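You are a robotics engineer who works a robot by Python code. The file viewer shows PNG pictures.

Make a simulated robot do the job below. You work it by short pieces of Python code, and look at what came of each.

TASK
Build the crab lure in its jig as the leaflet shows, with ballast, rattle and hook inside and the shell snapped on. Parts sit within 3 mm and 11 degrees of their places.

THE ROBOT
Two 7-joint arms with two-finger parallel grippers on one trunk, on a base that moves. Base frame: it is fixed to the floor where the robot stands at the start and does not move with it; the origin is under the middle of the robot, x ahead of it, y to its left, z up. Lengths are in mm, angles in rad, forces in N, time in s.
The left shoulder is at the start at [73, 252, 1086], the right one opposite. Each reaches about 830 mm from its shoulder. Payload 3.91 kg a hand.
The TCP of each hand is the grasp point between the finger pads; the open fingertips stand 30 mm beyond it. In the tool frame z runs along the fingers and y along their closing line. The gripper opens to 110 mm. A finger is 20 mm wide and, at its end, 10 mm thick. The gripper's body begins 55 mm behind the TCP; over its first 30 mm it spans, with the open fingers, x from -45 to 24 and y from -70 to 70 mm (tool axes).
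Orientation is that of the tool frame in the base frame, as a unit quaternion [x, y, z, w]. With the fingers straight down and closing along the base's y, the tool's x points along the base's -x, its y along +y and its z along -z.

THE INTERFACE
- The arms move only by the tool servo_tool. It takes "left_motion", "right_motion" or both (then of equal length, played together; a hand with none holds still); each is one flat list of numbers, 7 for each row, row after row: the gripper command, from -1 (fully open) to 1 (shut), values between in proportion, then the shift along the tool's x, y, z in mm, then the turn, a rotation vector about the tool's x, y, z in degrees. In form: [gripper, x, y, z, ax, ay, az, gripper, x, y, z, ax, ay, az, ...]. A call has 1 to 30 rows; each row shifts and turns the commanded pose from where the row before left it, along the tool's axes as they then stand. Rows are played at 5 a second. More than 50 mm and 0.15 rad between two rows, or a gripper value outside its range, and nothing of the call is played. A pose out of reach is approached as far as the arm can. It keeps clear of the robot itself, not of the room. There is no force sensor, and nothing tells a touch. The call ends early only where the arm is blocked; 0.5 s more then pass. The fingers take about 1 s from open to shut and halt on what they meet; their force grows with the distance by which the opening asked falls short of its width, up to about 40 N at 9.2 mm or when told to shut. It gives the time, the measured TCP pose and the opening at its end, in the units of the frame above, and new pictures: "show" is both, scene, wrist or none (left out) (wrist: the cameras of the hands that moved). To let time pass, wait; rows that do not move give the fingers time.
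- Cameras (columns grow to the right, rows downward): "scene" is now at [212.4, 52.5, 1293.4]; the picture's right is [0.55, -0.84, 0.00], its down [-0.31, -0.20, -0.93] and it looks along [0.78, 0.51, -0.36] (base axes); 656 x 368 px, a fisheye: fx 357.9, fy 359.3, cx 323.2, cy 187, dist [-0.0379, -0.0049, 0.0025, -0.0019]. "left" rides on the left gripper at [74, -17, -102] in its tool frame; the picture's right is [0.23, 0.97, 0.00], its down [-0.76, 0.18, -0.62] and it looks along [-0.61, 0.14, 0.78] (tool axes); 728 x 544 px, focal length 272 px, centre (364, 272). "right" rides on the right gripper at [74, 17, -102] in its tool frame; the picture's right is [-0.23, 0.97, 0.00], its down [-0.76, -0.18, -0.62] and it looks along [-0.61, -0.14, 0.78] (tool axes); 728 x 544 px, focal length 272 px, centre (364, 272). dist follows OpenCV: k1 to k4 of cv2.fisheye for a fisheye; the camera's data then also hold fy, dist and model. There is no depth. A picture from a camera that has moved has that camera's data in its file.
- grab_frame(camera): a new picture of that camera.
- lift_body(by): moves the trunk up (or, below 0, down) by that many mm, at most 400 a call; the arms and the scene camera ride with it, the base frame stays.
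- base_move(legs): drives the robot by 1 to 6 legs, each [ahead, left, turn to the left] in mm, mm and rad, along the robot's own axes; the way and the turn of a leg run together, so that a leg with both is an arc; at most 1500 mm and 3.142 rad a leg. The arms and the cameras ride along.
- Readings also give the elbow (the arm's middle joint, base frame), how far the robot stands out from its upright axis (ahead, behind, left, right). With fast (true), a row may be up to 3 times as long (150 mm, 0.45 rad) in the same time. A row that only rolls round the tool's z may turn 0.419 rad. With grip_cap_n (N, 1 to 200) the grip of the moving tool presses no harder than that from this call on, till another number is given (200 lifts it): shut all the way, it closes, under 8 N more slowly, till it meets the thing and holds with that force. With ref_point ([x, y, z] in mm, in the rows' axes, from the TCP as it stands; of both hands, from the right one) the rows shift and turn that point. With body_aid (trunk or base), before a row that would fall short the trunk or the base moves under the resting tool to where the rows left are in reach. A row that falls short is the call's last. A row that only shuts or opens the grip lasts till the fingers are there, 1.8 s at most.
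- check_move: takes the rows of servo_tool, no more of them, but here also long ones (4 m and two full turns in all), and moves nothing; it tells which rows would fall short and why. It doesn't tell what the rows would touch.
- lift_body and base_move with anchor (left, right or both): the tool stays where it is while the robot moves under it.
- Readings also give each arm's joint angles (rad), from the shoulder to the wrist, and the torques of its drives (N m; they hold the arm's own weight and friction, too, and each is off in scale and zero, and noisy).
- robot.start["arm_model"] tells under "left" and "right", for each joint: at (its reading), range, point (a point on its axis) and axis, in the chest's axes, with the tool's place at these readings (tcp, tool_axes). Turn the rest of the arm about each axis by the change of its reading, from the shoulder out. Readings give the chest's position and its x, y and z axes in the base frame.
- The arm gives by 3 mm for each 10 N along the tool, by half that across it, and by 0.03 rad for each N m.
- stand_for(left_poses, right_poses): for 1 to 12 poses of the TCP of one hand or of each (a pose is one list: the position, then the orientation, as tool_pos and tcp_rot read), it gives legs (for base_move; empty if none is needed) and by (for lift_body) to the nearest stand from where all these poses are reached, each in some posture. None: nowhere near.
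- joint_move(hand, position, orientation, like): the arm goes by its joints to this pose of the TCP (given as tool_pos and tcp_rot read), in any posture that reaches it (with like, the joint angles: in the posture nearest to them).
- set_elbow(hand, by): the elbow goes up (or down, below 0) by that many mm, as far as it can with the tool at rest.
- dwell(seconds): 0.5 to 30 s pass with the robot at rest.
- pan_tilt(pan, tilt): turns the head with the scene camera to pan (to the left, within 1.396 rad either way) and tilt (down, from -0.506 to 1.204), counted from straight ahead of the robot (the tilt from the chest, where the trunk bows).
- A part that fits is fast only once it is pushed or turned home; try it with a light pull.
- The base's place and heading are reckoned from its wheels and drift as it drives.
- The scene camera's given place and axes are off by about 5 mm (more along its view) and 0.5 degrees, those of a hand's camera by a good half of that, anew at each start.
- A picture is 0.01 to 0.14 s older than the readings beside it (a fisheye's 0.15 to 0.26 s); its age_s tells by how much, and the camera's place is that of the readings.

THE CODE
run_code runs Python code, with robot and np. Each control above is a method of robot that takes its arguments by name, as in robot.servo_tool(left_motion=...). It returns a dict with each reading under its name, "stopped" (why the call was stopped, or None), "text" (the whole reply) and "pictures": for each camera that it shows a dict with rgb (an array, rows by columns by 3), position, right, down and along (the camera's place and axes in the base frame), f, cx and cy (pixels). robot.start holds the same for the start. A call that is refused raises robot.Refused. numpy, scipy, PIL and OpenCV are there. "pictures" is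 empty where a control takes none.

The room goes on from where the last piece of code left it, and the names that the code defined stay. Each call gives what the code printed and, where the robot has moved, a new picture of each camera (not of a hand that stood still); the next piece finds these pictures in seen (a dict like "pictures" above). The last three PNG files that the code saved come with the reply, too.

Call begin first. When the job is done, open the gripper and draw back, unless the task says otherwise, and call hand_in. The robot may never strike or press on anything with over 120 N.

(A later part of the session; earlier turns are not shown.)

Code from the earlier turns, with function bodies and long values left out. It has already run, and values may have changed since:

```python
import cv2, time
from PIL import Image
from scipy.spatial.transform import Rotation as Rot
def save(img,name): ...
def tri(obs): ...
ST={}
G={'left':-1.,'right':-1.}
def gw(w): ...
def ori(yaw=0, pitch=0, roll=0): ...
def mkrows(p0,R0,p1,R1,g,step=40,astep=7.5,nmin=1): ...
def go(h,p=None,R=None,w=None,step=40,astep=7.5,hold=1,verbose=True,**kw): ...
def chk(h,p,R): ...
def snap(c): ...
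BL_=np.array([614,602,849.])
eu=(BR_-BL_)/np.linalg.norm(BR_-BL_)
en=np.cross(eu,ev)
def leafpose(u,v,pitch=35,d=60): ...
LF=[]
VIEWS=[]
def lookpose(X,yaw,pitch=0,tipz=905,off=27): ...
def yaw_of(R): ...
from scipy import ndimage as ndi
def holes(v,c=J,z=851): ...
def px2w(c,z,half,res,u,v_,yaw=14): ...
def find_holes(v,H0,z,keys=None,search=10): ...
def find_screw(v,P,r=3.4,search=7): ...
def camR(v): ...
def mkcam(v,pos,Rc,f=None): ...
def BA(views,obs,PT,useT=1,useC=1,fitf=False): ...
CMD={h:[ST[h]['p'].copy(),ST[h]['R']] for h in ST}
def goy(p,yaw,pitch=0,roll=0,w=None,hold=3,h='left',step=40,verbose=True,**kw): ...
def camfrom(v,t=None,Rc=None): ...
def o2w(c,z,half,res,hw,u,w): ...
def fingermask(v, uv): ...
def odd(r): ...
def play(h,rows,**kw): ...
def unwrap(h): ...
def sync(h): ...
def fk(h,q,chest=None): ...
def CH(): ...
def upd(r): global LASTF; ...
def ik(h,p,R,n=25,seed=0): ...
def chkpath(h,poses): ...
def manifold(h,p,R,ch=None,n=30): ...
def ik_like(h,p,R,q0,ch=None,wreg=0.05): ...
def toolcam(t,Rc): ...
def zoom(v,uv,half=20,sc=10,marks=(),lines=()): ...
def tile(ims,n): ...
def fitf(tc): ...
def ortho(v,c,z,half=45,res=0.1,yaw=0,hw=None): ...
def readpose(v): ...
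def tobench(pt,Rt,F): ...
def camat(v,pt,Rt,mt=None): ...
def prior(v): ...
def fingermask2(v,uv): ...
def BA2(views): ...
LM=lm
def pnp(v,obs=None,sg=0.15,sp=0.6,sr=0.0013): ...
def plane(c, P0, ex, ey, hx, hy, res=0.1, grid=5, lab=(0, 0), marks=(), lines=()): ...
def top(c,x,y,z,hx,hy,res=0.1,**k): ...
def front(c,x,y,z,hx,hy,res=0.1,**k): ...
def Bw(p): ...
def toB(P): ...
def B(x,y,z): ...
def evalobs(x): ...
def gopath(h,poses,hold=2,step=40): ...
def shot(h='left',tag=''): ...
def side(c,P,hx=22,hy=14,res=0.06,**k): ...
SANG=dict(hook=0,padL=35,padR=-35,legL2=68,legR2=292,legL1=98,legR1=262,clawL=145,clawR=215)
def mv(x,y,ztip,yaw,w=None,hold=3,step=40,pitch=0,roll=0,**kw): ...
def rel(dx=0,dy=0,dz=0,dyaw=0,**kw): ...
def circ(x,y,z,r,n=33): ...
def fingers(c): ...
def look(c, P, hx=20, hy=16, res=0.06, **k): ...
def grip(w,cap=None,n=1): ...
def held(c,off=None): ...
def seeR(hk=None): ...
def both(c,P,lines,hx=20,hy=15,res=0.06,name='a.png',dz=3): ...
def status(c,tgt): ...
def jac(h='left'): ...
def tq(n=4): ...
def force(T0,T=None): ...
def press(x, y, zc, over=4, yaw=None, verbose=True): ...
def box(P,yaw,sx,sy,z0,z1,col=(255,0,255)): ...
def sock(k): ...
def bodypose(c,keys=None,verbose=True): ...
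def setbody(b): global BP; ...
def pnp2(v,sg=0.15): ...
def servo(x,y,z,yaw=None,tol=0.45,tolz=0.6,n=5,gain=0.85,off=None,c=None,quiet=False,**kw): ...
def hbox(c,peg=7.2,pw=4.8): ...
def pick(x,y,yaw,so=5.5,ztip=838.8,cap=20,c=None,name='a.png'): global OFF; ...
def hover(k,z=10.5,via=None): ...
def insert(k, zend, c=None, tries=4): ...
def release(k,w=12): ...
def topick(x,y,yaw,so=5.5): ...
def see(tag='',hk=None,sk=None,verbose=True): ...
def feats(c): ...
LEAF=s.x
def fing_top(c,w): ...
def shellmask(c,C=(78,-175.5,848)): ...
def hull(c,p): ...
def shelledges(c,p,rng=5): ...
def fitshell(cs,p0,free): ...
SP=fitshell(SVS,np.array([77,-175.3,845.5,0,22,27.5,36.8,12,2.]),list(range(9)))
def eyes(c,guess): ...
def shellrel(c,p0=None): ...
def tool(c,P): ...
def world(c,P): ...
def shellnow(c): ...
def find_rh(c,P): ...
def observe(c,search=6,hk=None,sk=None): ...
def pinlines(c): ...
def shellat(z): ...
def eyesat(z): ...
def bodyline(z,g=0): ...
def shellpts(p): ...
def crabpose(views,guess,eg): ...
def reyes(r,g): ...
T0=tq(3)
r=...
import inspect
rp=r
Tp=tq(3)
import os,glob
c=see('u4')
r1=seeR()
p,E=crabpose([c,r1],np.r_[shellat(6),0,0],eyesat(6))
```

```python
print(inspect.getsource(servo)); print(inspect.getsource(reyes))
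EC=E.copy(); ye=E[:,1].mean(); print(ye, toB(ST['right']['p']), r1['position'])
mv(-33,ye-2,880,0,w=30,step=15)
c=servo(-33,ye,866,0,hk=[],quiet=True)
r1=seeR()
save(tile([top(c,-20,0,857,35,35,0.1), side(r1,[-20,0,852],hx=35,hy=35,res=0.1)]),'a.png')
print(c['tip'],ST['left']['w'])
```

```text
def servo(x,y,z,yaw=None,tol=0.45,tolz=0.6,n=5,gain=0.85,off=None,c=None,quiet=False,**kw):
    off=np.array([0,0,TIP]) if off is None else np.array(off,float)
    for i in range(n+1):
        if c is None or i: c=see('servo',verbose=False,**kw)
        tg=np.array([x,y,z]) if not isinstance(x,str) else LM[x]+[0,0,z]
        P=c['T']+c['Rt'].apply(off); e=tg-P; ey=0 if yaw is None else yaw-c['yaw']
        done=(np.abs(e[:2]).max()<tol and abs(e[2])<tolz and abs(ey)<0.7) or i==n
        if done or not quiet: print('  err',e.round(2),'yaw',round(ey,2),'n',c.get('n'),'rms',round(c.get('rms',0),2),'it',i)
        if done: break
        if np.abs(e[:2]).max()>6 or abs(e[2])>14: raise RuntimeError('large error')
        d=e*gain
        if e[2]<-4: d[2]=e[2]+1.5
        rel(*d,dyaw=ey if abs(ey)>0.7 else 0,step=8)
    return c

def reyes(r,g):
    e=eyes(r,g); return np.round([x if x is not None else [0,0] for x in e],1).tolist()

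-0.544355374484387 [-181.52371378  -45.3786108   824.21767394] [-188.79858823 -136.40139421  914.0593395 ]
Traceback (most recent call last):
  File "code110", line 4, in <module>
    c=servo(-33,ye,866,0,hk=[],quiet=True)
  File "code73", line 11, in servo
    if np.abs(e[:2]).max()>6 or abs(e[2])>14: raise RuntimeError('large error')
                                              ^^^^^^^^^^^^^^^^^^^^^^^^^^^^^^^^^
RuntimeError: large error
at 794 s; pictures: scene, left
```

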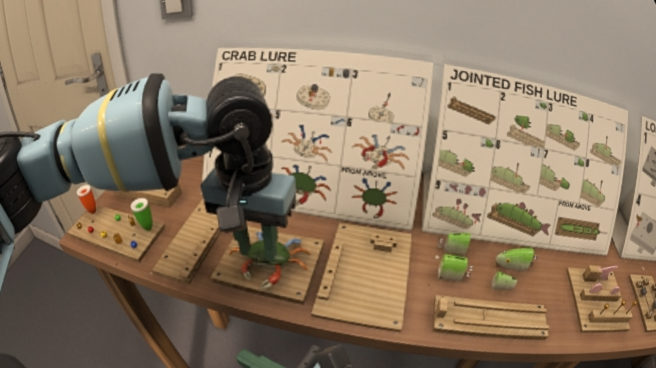

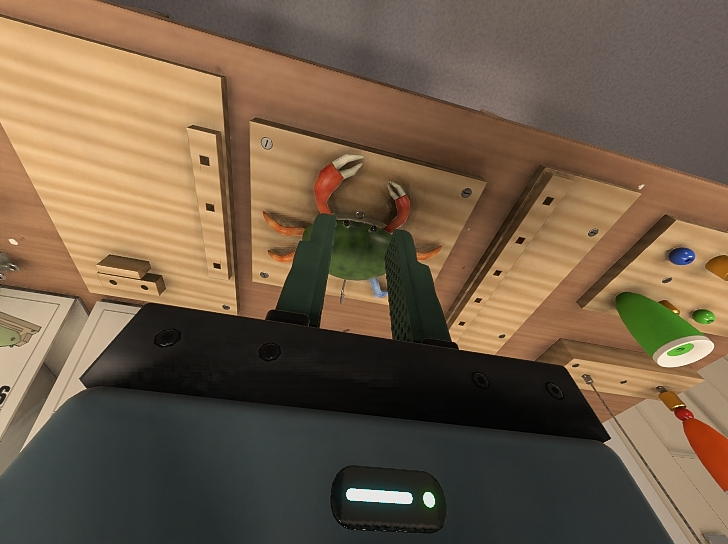

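```python
c=see('h'); 
rel(dz=-8,step=6)
c=servo(-33,ye,864,0,hk=[],quiet=True)
r1=seeR()
save(tile([top(c,-20,0,857,35,35,0.1), side(r1,[-20,0,852],hx=35,hy=35,res=0.1)]),'a.png')
print(c['tip'],ST['left']['w'])
```

```text
h tip [-33.05  -0.97 880.96] yaw 0.29 tilt [ 0.03 -0.07] cmd [-33.    -2.54 880.  ] n (0, 10) rms 0.19 w 29.7 body [-0.38  0.39 -0.56]
  err [-0.29  0.44  0.32] yaw -0.27 n (0, 10) rms 0.13 it 2
Traceback (most recent call last):
  File "code111", line 5, in <module>
    save(tile([top(c,-20,0,857,35,35,0.1), side(r1,[-20,0,852],hx=35,hy=35,res=0.1)]),'a.png')
         ~~~~^^^^^^^^^^^^^^^^^^^^^^^^^^^^^^^^^^^^^^^^^^^^^^^^^^^^^^^^^^^^^^^^^^^^^^^^
TypeError: tile() missing 1 required positional argument: 'n'
at 797 s; pictures: scene, left
```

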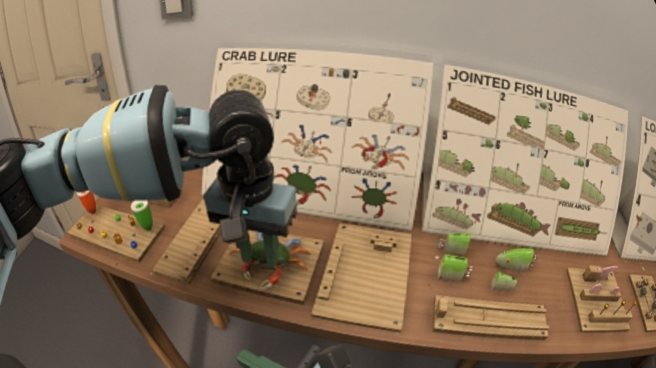

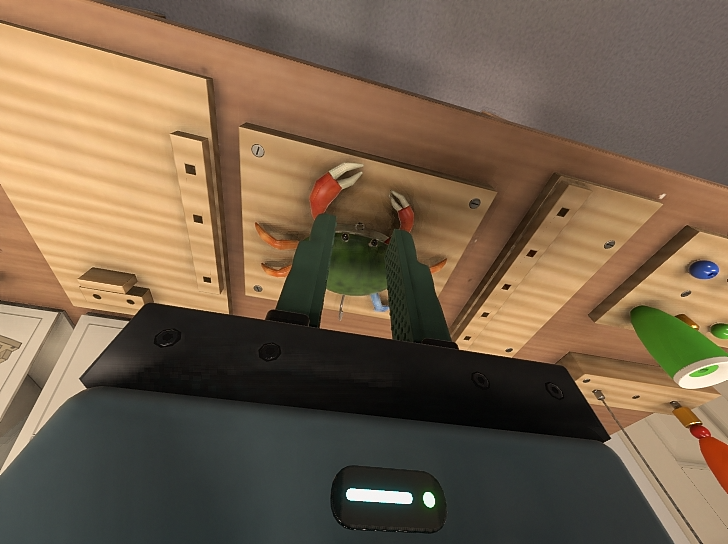

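```python
T0=tq(3)
rel(dz=-6,step=3)
c=servo(-33,ye,854,0,hk=[],quiet=True,tol=0.35)
print(force(T0,tq(2)))
r1=seeR()
save(tile([top(c,-20,0,857,35,35,0.1), side(r1,[-20,0,852],hx=35,hy=35,res=0.1)],2),'a.png')
print(c['tip'],ST['left']['w'])
```

```text
err [ 0.18 -0.43  0.06] yaw -0.26 n (0, 10) rms 0.17 it 5
[ 0.17407675  0.03448991 -0.32267784]
[-33.18236321  -0.11789268 853.9351508 ] 29.7
at 804 s; pictures: scene, left, a.png
```

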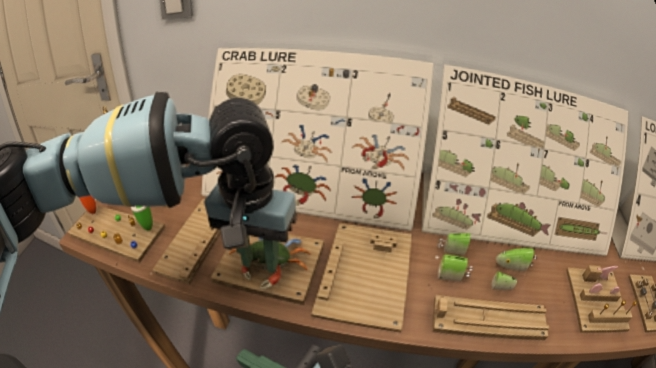

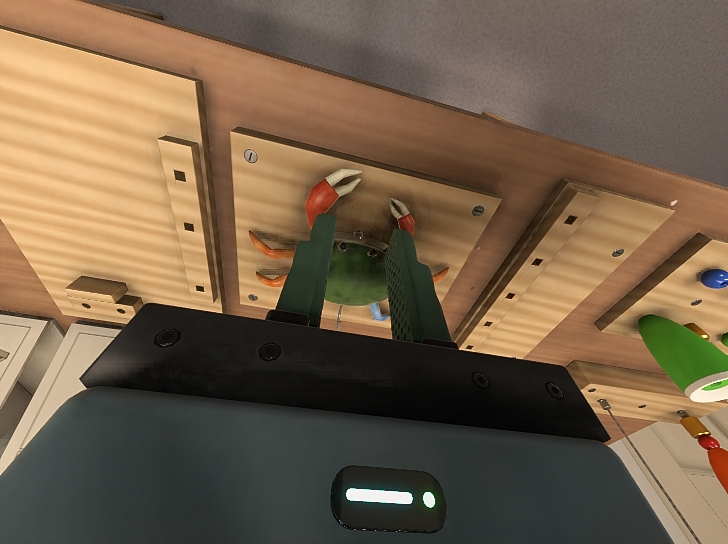

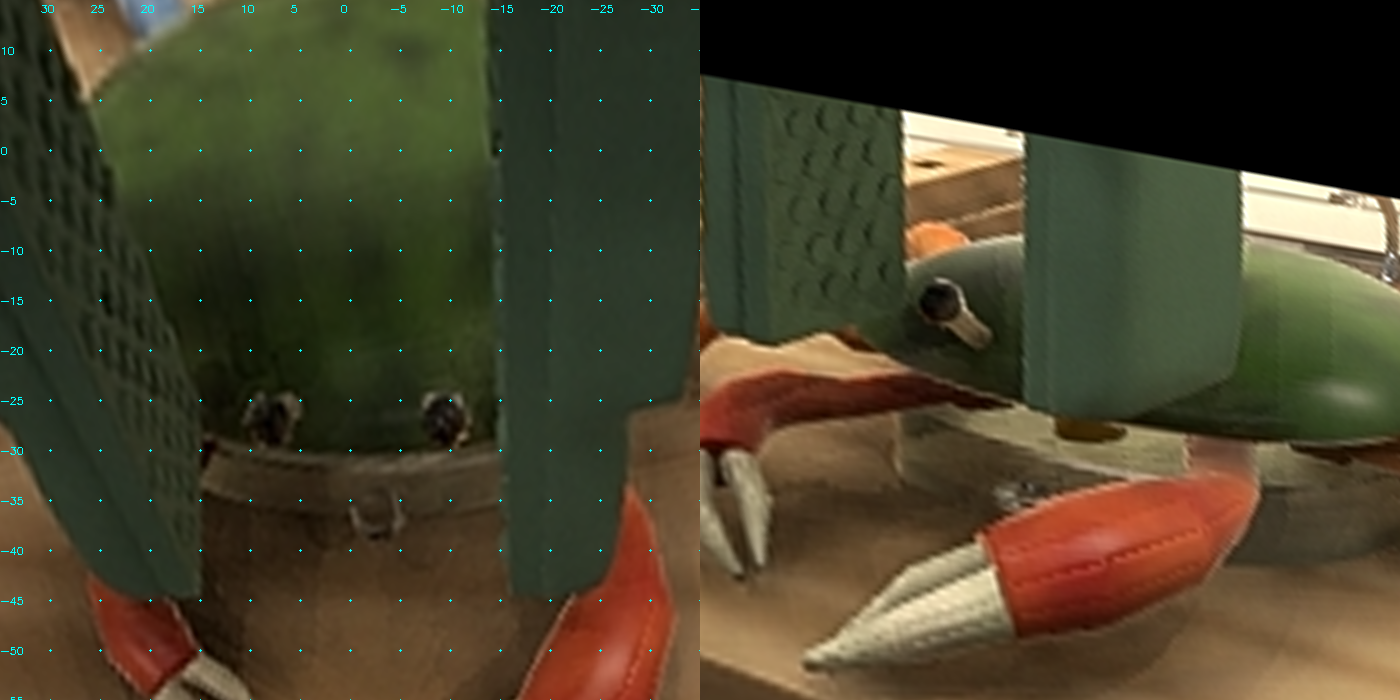

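```python
ra=r1; ca=c
grip(24,cap=6,n=2); grip(19,cap=6,n=3)
c=see('g'); r1=seeR()
save(tile([top(c,-20,0,857,35,35,0.1), side(r1,[-20,0,852],hx=35,hy=35,res=0.1)],2),'a.png')
print(force(T0,tq(2)), ST['left']['w'])
```

```text
width 24.8
width 21.1
g tip [-33.05  -0.35 853.93] yaw 0.26 tilt [-0.03 -0.08] cmd [-32.83  -1.62 853.37] n (0, 10) rms 0.17 w 21.1 body [-0.38  0.39 -0.56]
[-0.05866023 -0.16785895  0.21864426] 21.1
at 808 s; pictures: scene, left, a.png
```

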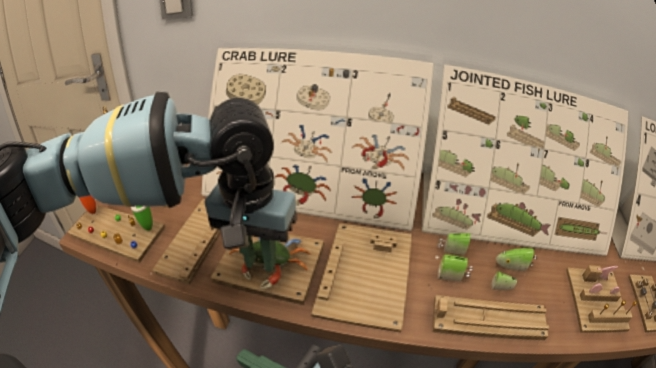

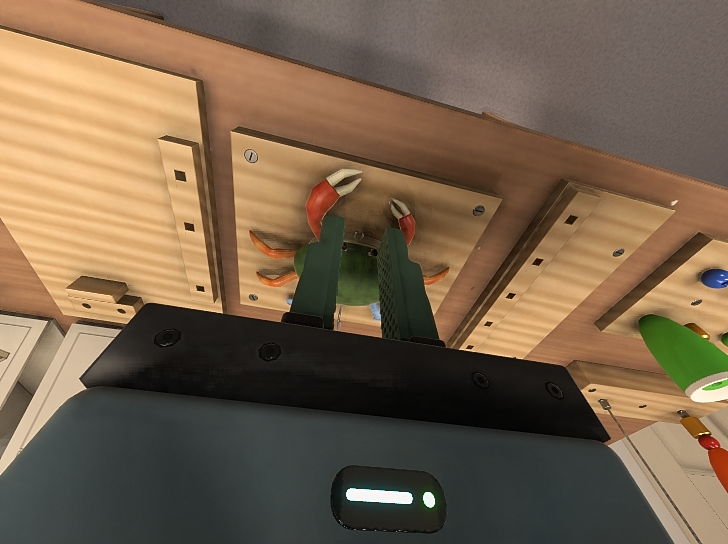

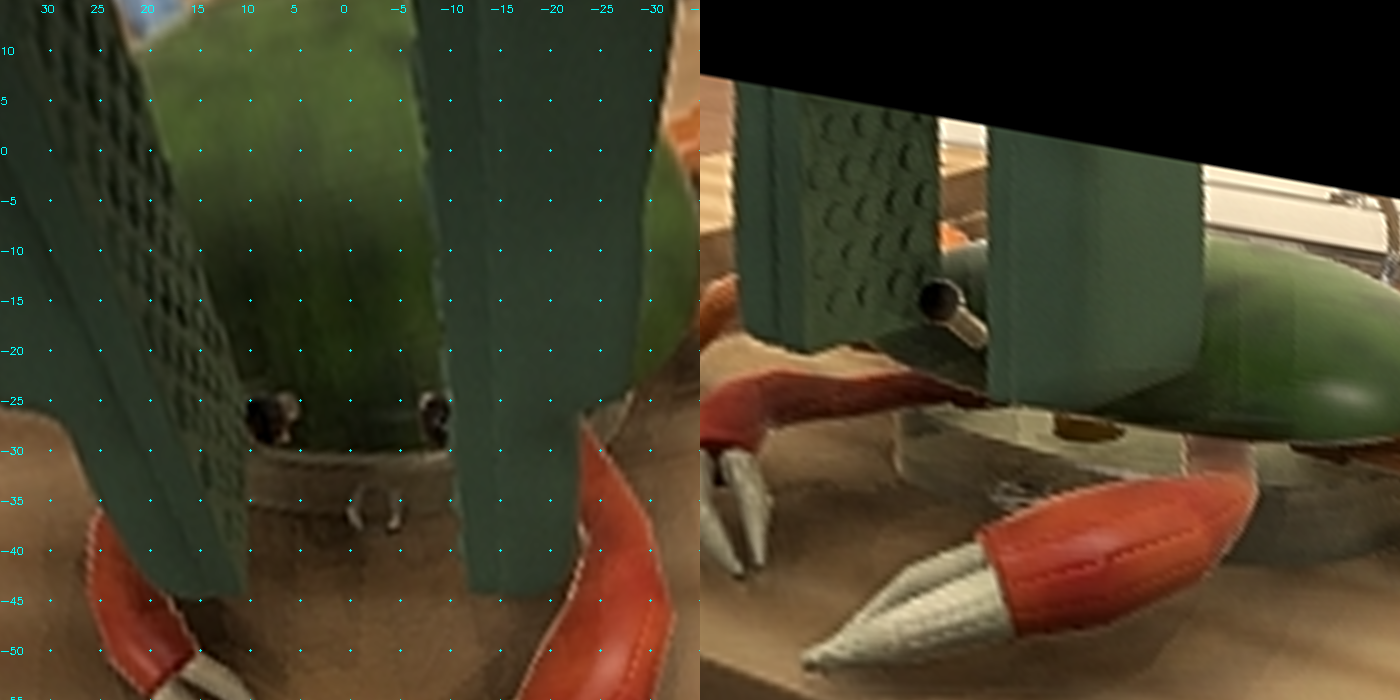

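```python
rb=r1; cb=c
RR=[rb]; CC=[cb]
for i in range(2):
    rel(dz=1.1,step=1); c=see('l%d'%i); r1=seeR(); RR.append(r1); CC.append(c); print(force(T0,tq(2)))
def track(r0,r1,P,h=22,s=45,res=0.08):
    a=cv2.cvtColor(side(r0,P,hx=(h+s)*res,hy=(h+s)*res,res=res),cv2.COLOR_RGB2GRAY).astype(np.float32)
    b=cv2.cvtColor(side(r1,P,hx=(h+s)*res,hy=(h+s)*res,res=res),cv2.COLOR_RGB2GRAY).astype(np.float32)
    cc=cv2.matchTemplate(b,a[s:-s,s:-s],cv2.TM_CCOEFF_NORMED); iy,ix=np.unravel_index(cc.argmax(),cc.shape)
    return np.round([(ix-s)*res,-(iy-s)*res,cc.max()],2)
save(tile([side(r,[-12,0,848],hx=55,hy=20,res=0.09) for r in RR],1),'a.png')
```

```text
l0 tip [-33.05  -0.37 853.92] yaw 0.26 tilt [-0.02 -0.07] cmd [-32.83  -1.62 854.47] n (0, 10) rms 0.18 w 21.1 body [-0.38  0.39 -0.56]
[-0.05580646 -0.05610251 -0.05185721]
l1 tip [-33.15  -0.27 856.08] yaw 0.23 tilt [-0.06 -0.1 ] cmd [-32.83  -1.62 855.57] n (0, 10) rms 0.19 w 21.1 body [-0.38  0.39 -0.56]
[ 0.07789765 -0.26088955 -0.31262879]
at 811 s; pictures: scene, a.png
```

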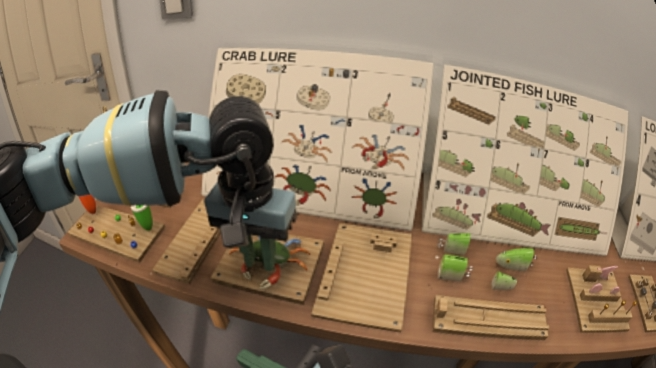

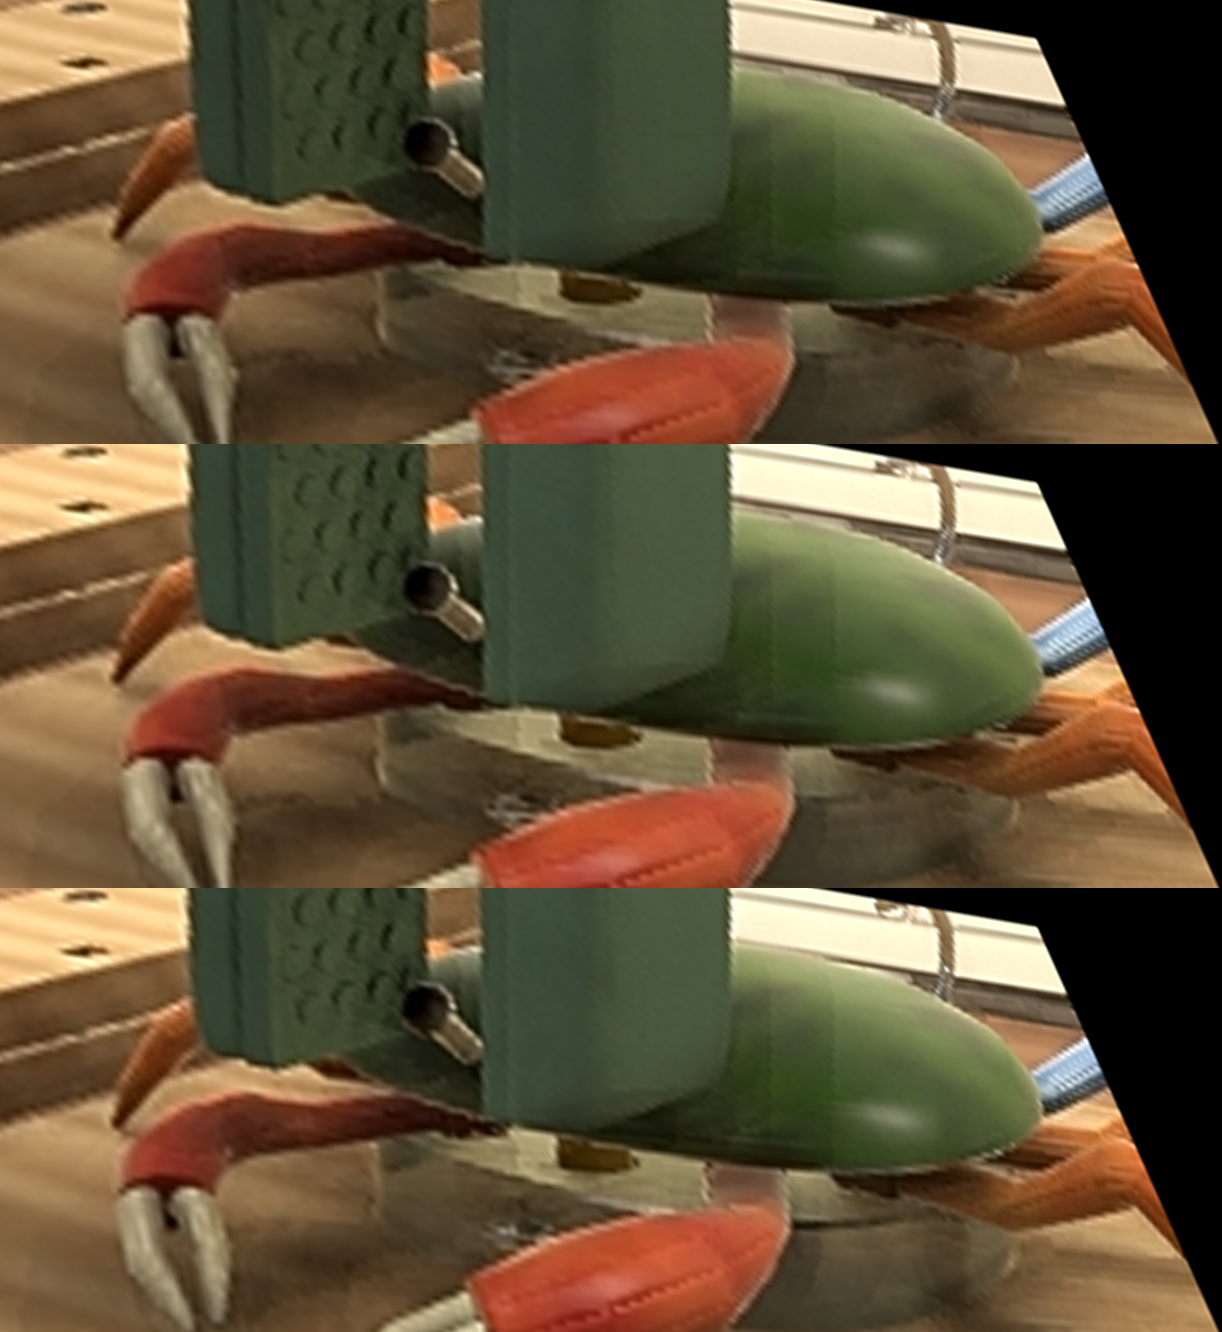

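```python
for nm,P in dict(eyeL=[-26.9,8.25,857],ring=[-26,0,838],rattle=[-12,0,843],rimR=[-8,-34,848],bodyside=[0,-28,838]).items():
    print(nm,track(RR[0],RR[2],P))
rel(dz=-2.4,step=1); c=see('d'); print(force(T0,tq(2))); r1=seeR()
for nm,P in dict(eyeL=[-26.9,8.25,857],ring=[-26,0,838],rattle=[-12,0,843],rimR=[-8,-34,848]).items():
    print(nm,track(RR[0],r1,P))
```

```text
eyeL [0.   2.   0.98]
ring [0.16 1.84 0.62]
rattle [-0.16  1.84  0.87]
rimR [-0.8   1.52  0.86]
bodyside [-0.24  1.28  0.73]
d tip [-32.3   -0.27 854.81] yaw 0.2 tilt [-0.13 -0.1 ] cmd [-32.83  -1.62 853.17] n (0, 10) rms 0.2 w 21.1 body [-0.38  0.39 -0.56]
[-1.8795755   0.46596057  0.85698063]
eyeL [0.56 0.8  0.96]
ring [-1.2   2.56  0.63]
rattle [-0.32  0.96  0.96]
rimR [-0.16  0.4   0.92]
at 813 s; pictures: scene
```

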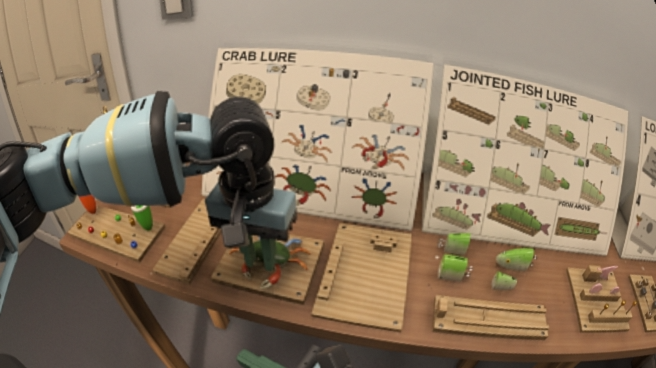

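```python
rel(dx=-0.7,step=1); c=see('d2'); print(force(T0,tq(2)))
grip(28,n=3); r1=seeR()
for nm,P in dict(eyeL=[-26.9,8.25,857],ring=[-26,0,838],rattle=[-12,0,843],rimR=[-8,-34,848]).items():
    print(nm,track(RR[0],r1,P))
rel(dz=8,step=3); rel(dz=18,step=8); c=see('up'); r1=seeR()
p,E=crabpose([c,r1],np.r_[shellat(5.5),0,0],eyesat(5.5)); print(p.round(2))
save(tile([side(r,[-12,0,848],hx=55,hy=22,res=0.09) for r in (RR[0],r1)],1),'a.png')
```

```text
d2 tip [-32.61  -0.32 854.08] yaw 0.23 tilt [-0.07 -0.06] cmd [-33.53  -1.62 853.17] n (0, 10) rms 0.2 w 21.1 body [-0.38  0.39 -0.56]
[-0.21018069 -0.09893894 -0.24643842]
width 27.8
eyeL [0.24 0.   0.91]
ring [1.28 0.56 0.6 ]
rattle [0.   0.   0.83]
rimR [0.   0.08 0.94]
up tip [-33.56  -0.45 880.47] yaw 0.25 tilt [-0.01 -0.09] cmd [-33.53  -1.62 879.17] n (0, 10) rms 0.16 w 27.8 body [-0.38  0.39 -0.56]
[ -5.64  -0.24 847.85  -0.04  18.88  30.71  36.35  11.47   0.56  -0.37  -1.11] n 53 med 0.14
[ -5.58  -0.25 847.89  -0.26  18.88  30.71  36.35  11.47   0.56  -0.34  -0.95] n 53 med 0.3
eye [-24.53  -6.71 855.93] 1.4
eye [-25.17   8.91 856.77] 1.3
[ -5.58  -0.25 847.89  -0.26  18.88  30.71  36.35  11.47   0.56  -0.34  -0.95]
at 818 s; pictures: scene, left, a.png
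```

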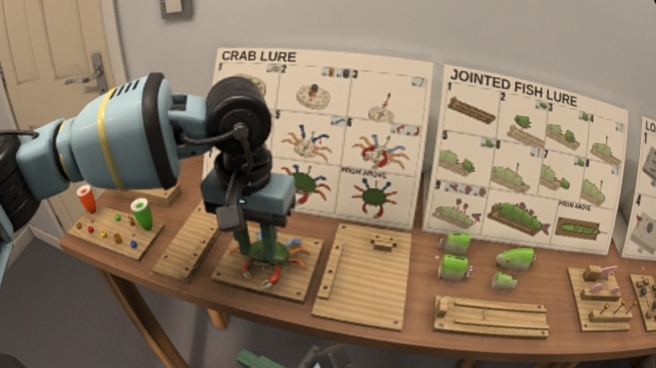

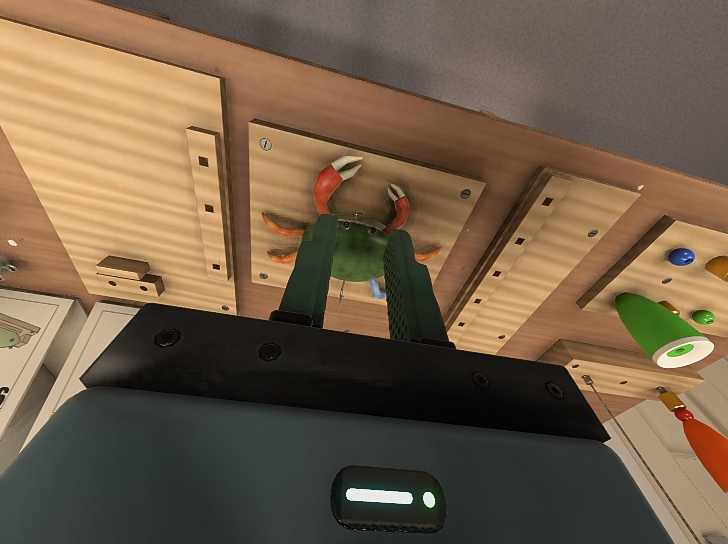

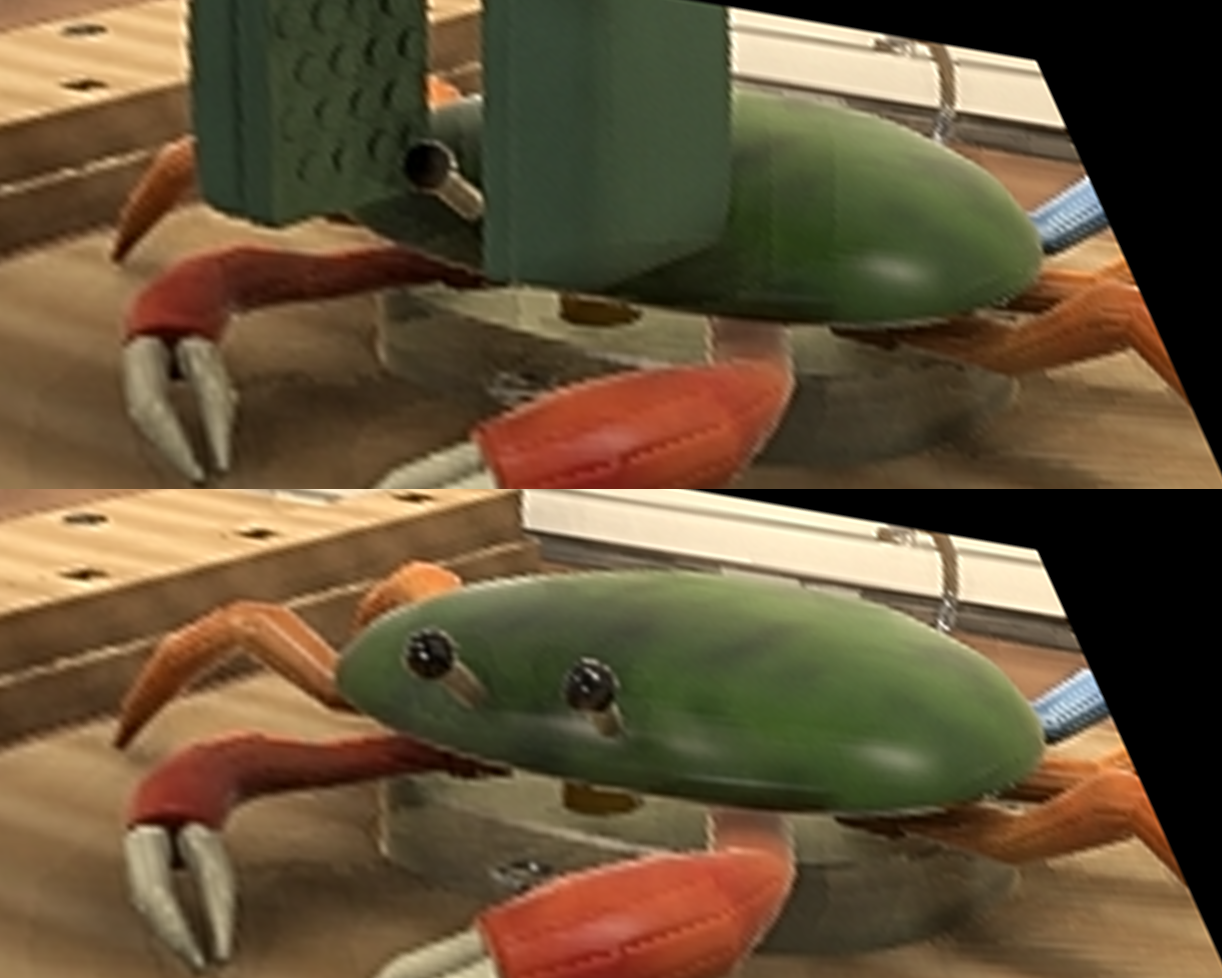

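```python
rel(dz=15,step=10)
grip(100,cap=20,n=2)
FV=[]
for (x,y,z) in [(0,10,890),(50,17,885)]:
    mv(x,y,z,0,step=20); FV.append(see('fin',hk=[]))
c=FV[-1]
L=[([LM[k]+[0,0,6],LM[k]+[0,0,6]+Rot.from_euler('z',SANG[k],degrees=True).apply([60,0,0])],(255,0,255)) for k in SANG if k in LM]
print({k:round(float(v),1) for k,v in SANG.items()})
save(top(c,-8,0,848,80,80,0.16,lines=L,grid=10),'a.png')
print(LEAF.shape); save(LEAF,'b.png')
```

```text
width 99.5
fin tip [ -2.71  11.2  891.21] yaw 0.21 tilt [-0.12 -0.14] cmd [  0  10 890] n (0, 9) rms 0.19 w 99.5 body [-0.38  0.39 -0.56]
fin tip [ 48.98  18.55 886.9 ] yaw 0.21 tilt [-0.16 -0.04] cmd [ 50  17 885] n (0, 11) rms 0.17 w 99.5 body [-0.38  0.39 -0.56]
{'hook': -0.6, 'padL': 34.4, 'padR': -35.6, 'legL2': 67.4, 'legR2': 291.4, 'legL1': 97.4, 'legR1': 261.4, 'clawL': 144.4, 'clawR': 214.4}
(3,)
Traceback (most recent call last):
  File "code118", line 10, in <module>
    print(LEAF.shape); save(LEAF,'b.png')
                       ~~~~^^^^^^^^^^^^^^
  File "code2", line 6, in save
    Image.fromarray(np.ascontiguousarray(img)).save(name)
    ~~~~~~~~~~~~~~~~~~~~~~~~~~~~~~~~~~~~~~~~~~~~~~~^^^^^^
OSError: cannot write mode F as PNG
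at 823 s; pictures: scene, left, a.png
```

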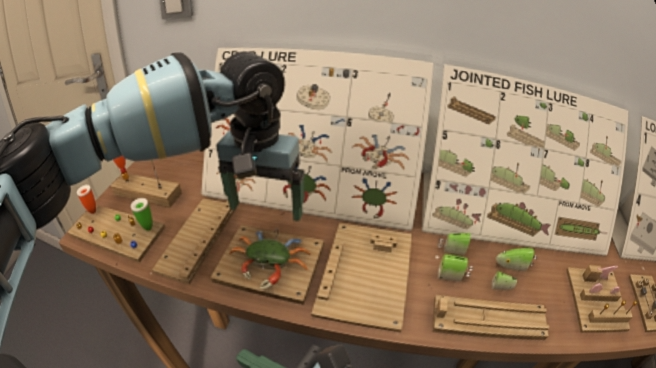

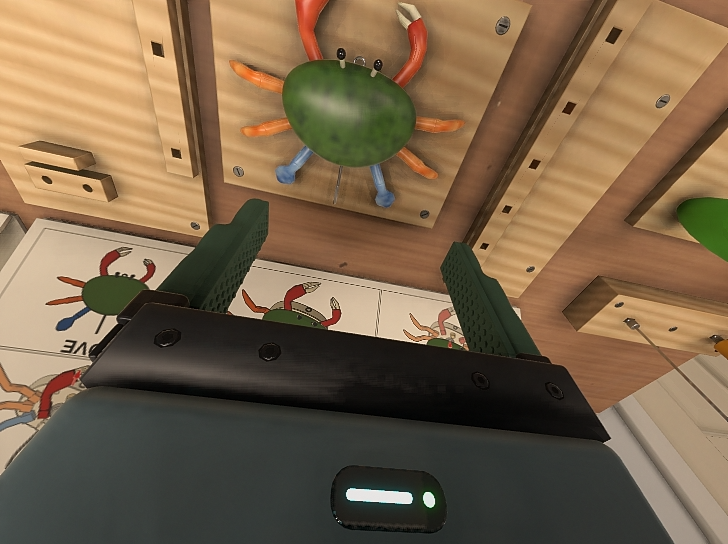

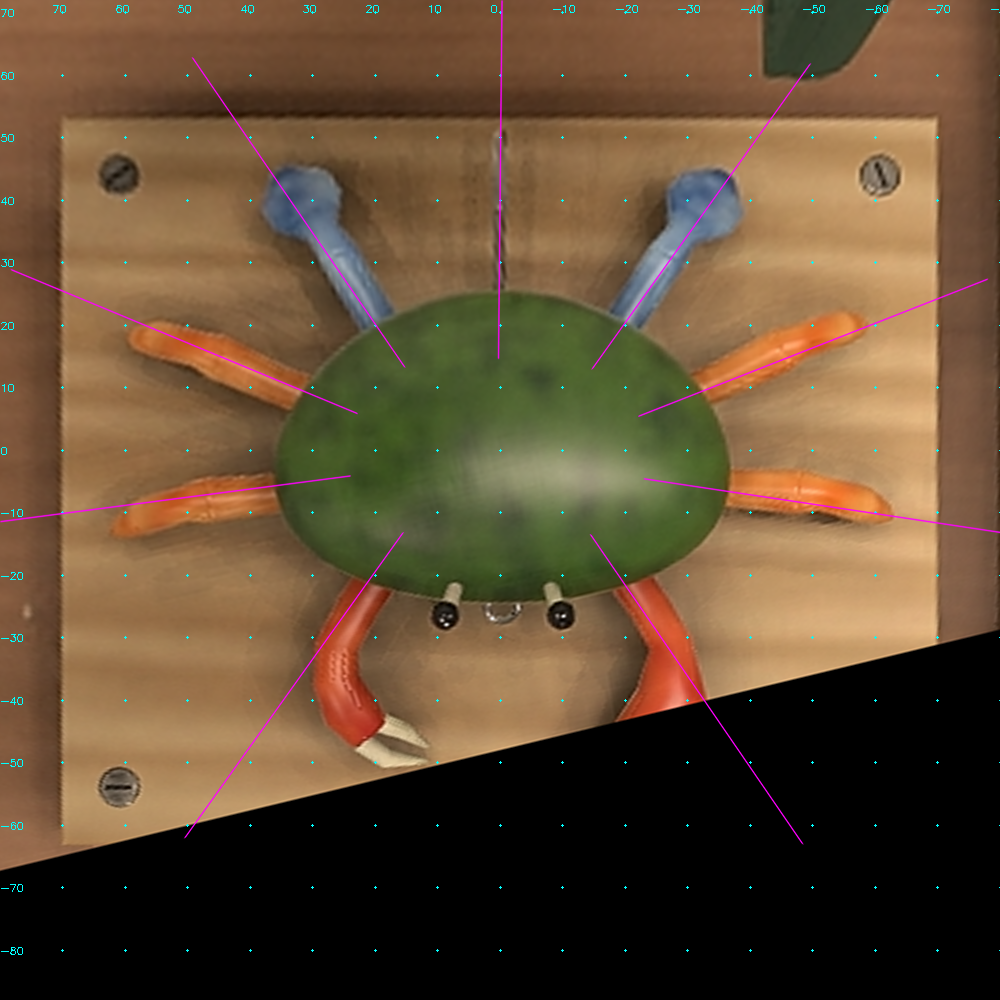

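```python
mv(25,17,900,0,step=20); c=see('fin2',hk=[]); FV.append(c)
real=top(c,-8,0,846,80,80,0.2,grid=0)
v=LF[2]; print(type(v), v.keys() if hasattr(v,'keys') else None)
# centre of the plan view on the leaflet's plane
cands=[]
im=v['rgb'].astype(int); m=((im[...,1]>im[...,0]+8)&(im[...,1]>im[...,2]+25)).astype(np.uint8)
n,lab,st,ce=cv2.connectedComponentsWithStats(m); print([(ce[i].round(),st[i,4]) for i in range(1,n) if st[i,4]>400])
save(real,'a.png'); save(v['rgb'],'b.png')
```

```text
fin2 tip [ 25.02  17.86 900.84] yaw 0.24 tilt [-0.05 -0.05] cmd [ 25  17 900] n (0, 10) rms 0.19 w 99.5 body [-0.38  0.39 -0.56]
<class 'dict'> dict_keys(['position', 'right', 'down', 'along', 'f', 'cx', 'cy', 'age_s', 'rgb'])
[(array([56., 14.]), np.int32(2536)), (array([293.,  48.]), np.int32(7524)), (array([324., 172.]), np.int32(1405)), (array([466., 219.]), np.int32(1370)), (array([102., 221.]), np.int32(414)), (array([584., 250.]), np.int32(588))]
at 824 s; pictures: scene, left, a.png, b.png
```

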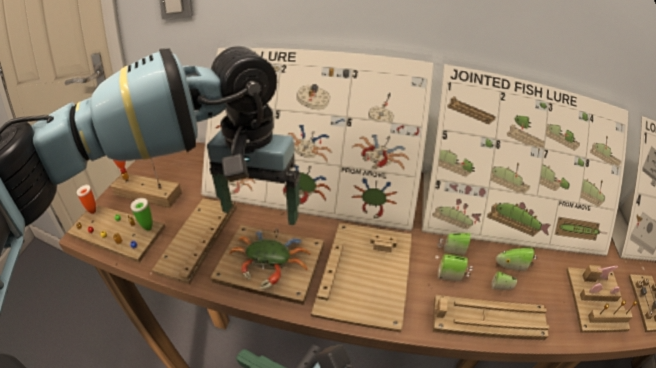

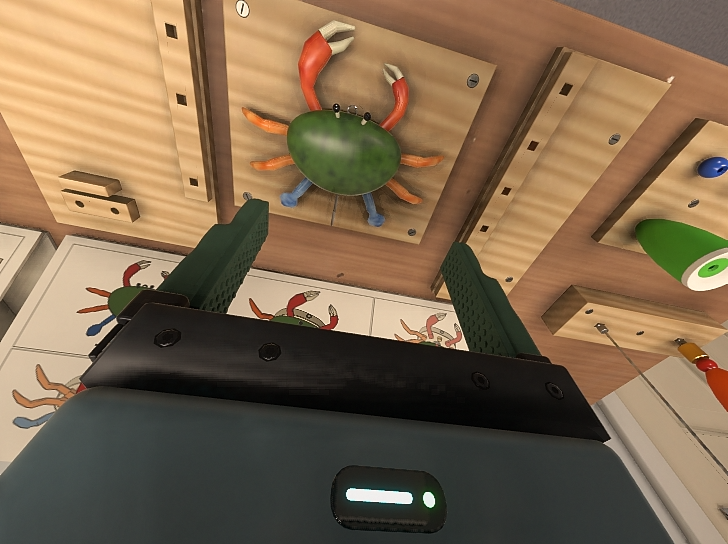

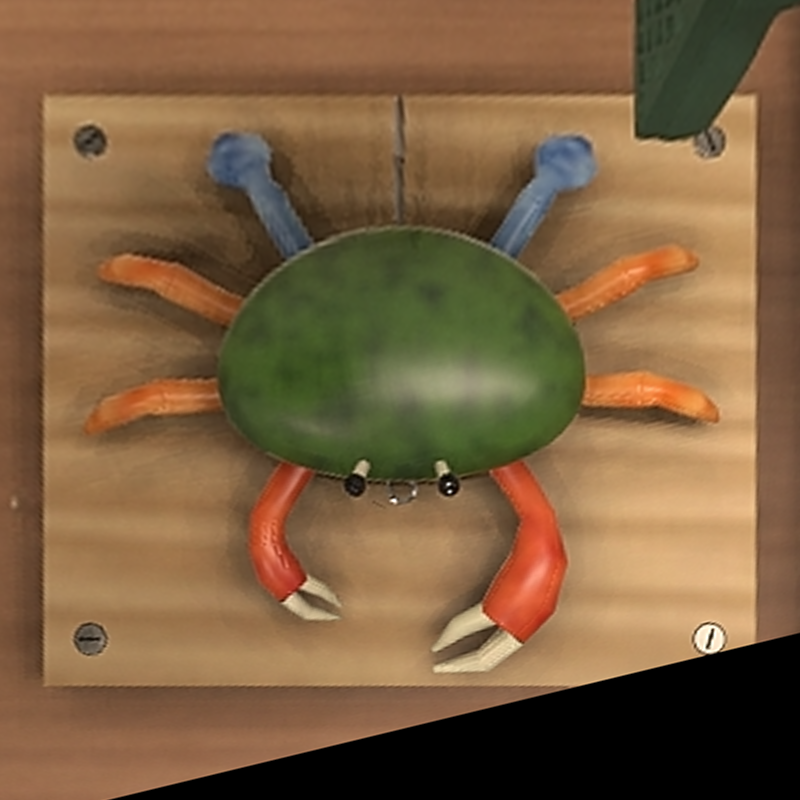

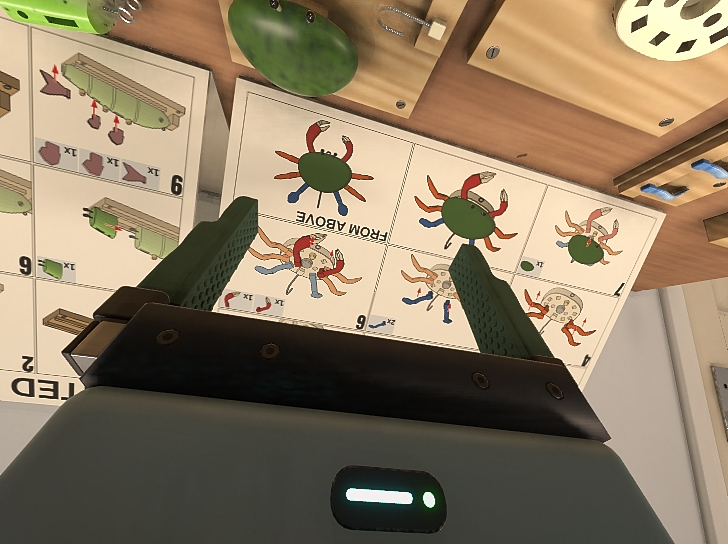

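```python
d=np.array(v['along'])+np.array(v['right'])*(324-v['cx'])/v['f']+np.array(v['down'])*(172-v['cy'])/v['f']; p0=np.array(v['position'])
Pc_=p0+d*((BL_-p0)@en)/(d@en)
ex_=eu/np.linalg.norm(eu); ey_=np.cross(en,ex_); ey_*=np.sign(ey_[2]); ey_/=np.linalg.norm(ey_)
vv=dict(v); 
for k_ in('position','right','down','along'): vv[k_]=np.array(v[k_])
pl=plane(vv,Pc_,ex_,ey_,50,50,0.1,grid=0)
def gmask(im):
    im=im.astype(int); m=((im[...,1]>im[...,0]+3)&(im[...,1]>im[...,2]+20)).astype(np.uint8); m=ndi.binary_fill_holes(cv2.morphologyEx(m,cv2.MORPH_CLOSE,np.ones((9,9)))).astype(np.uint8)
    n,lab,st,ce=cv2.connectedComponentsWithStats(m); i=lab[im.shape[0]//2-10,im.shape[1]//2-40]; return st[i]
s1=gmask(pl); realT=top(FV[-2],-8,0,846,80,80,0.2,grid=0); s2=gmask(realT); print(s1,s2)
sx=(s2[2])/(s1[2]+4); sy=(s2[3])/(s1[3]+4); print(sx,sy)
c1=s1[:2]+s1[2:4]/2; c2=s2[:2]+s2[2:4]/2; s_=(sx+sy)/2
M=np.array([[s_,0,c2[0]-s_*c1[0]],[0,s_,c2[1]-s_*c1[1]]]); plw=cv2.warpAffine(pl,M,(800,800),borderValue=(230,210,180))
gm=(plw.astype(int).sum(2)<420).astype(np.uint8); cs,_=cv2.findContours(gm,cv2.RETR_LIST,cv2.CHAIN_APPROX_NONE)
o1=realT.copy(); o2=real.copy()
for o_ in(o1,o2): cv2.drawContours(o_,[q for q in cs if len(q)>60],-1,(0,255,255),1)
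save(np.hstack([plw,o1]),'a.png'); save(o2,'b.png')
```

```text
[  305   361   388   268 80770] [  220   231   363   248 69588]
0.9260204081632653 0.9117647058823529
at 824 s; pictures: a.png, b.png
```

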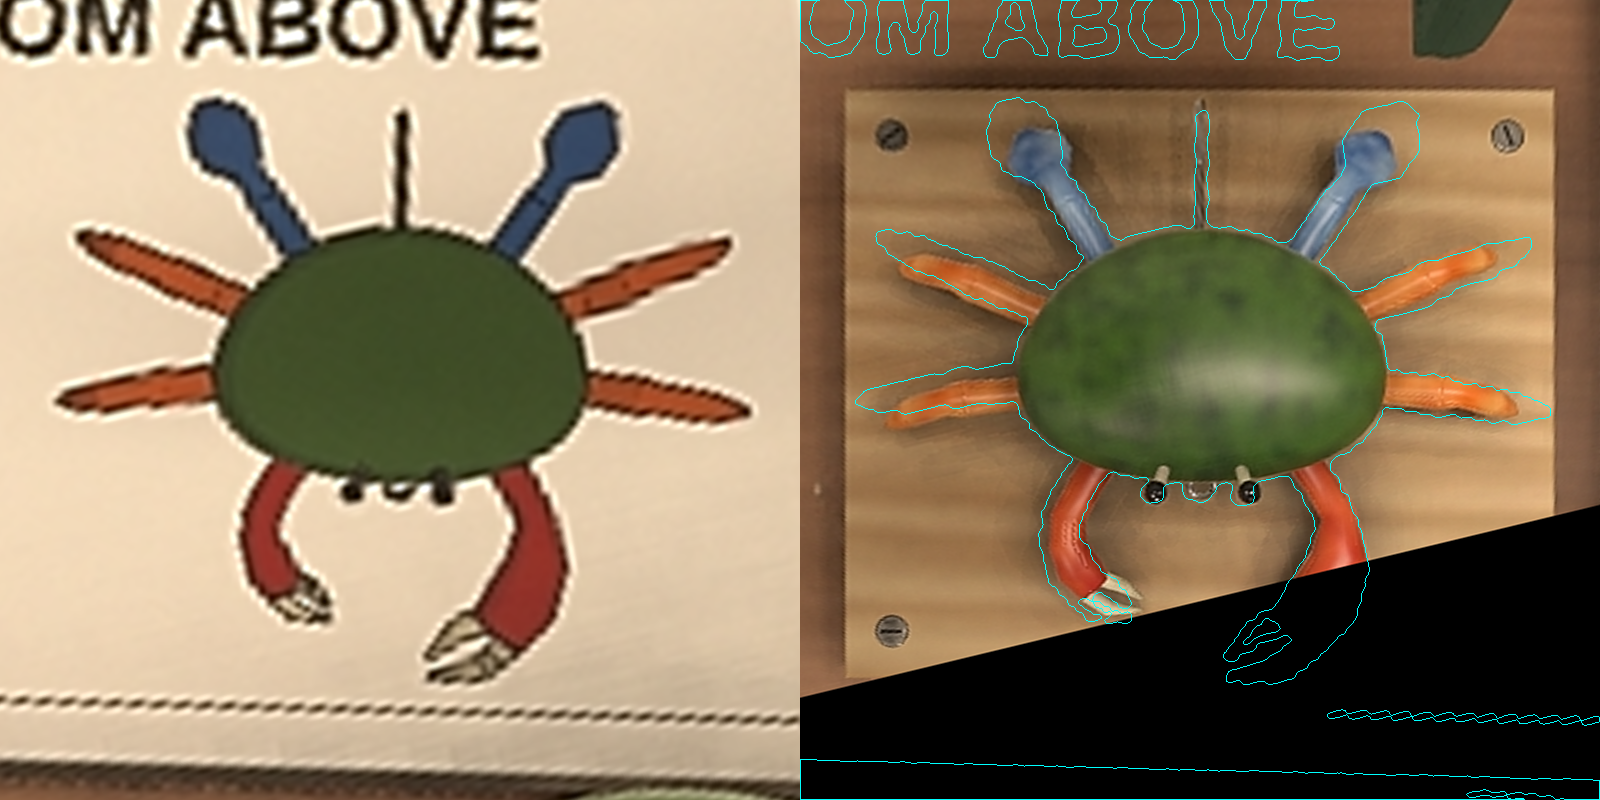

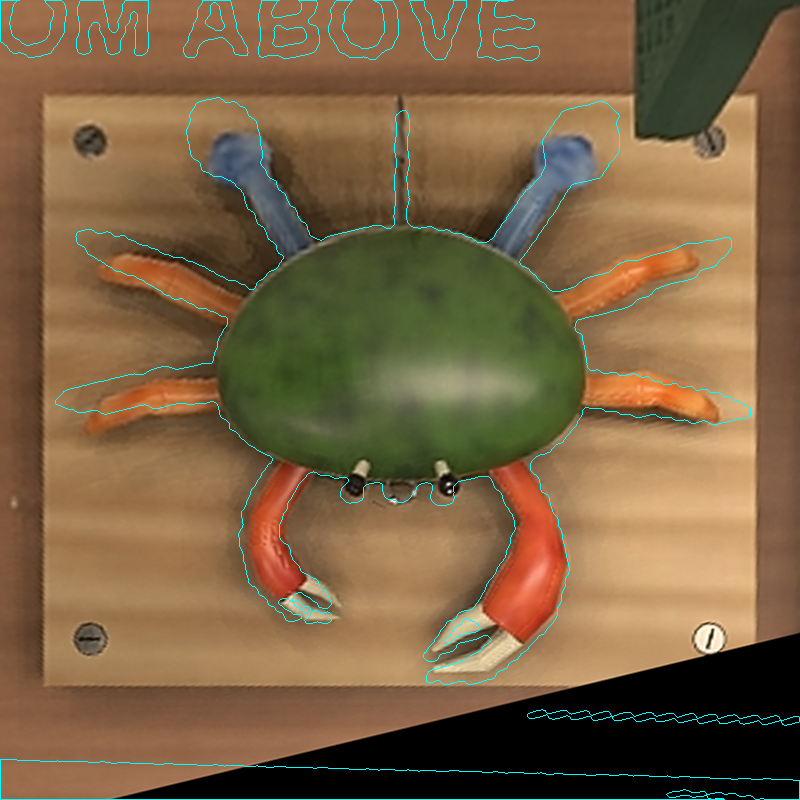

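```python
mv(25,17,940,0,step=20,hold=0); mv(-50,60,985,0,step=20)
p,Rr=CMD['right']; pb=toB(p); print(pb, toB(np.array([0,0,0.])))
tgt=[(B(pb[0]-25,pb[1]-15,pb[2]+20),Rr),(B(pb[0]-35,pb[1]-60,pb[2]+110),Rr)]
print(chkpath('right',tgt))
```

```text
[-182.50148791  -46.20343375  823.76865949] [-621.08952099 -290.14466467    0.61767394]
(3, 'every row is in reach')
at 827 s; pictures: scene, left
```

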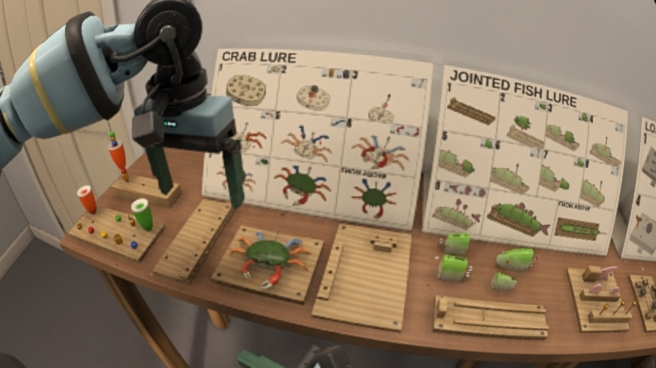

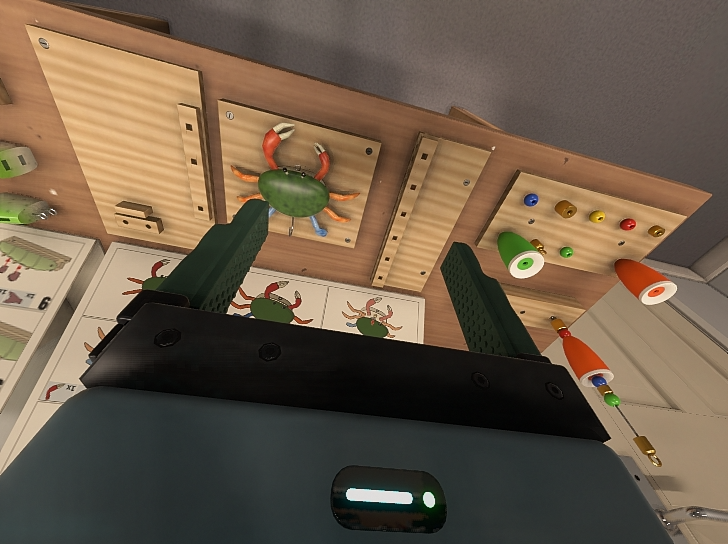

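```python
r1=seeR()
for nm,P in dict(eyeL=[-26.9,8.25,857],rattle=[-12,0,843],rimR=[-8,-34,848]).items(): print(nm,track(RR[0],r1,P))
a=side(r1,[-12,0,848],hx=60,hy=25,res=0.1); save(a,'a.png')
gopath('right',tgt,step=20)
G['right']=-1.0; play('right',[[-1.0,0,0,0,0,0,0]]*2); G['left']=-1.0; play('left',[[-1.0,0,0,0,0,0,0]]*2)
robot.dwell(seconds=2)
print(ST['left']['w'],ST['right']['w'],toB(ST['left']['p']).round(),toB(ST['right']['p']).round())
s0=robot.start['pictures']['scene']['rgb']; s1=robot.grab_frame(camera='scene')['pictures']['scene']['rgb']
save(cv2.resize(np.vstack([s0,s1]),None,fx=1.8,fy=1.8,interpolation=cv2.INTER_CUBIC),'b.png')
```

```text
eyeL [ 0.88 -0.24  0.75]
rattle [ 1.36 -0.16  0.76]
rimR [0.32 0.24 0.89]
right [-218.3 -108.5  933.8] [-0.4 -2.4  0. ] [0.538, -0.093, -0.585, 2.365, -2.433, 1.223, -0.49]
110.0 110.1 [ -49.   61. 1018.] [-218. -108.  934.]
at 833 s; pictures: scene, right, left, a.png, b.png
```

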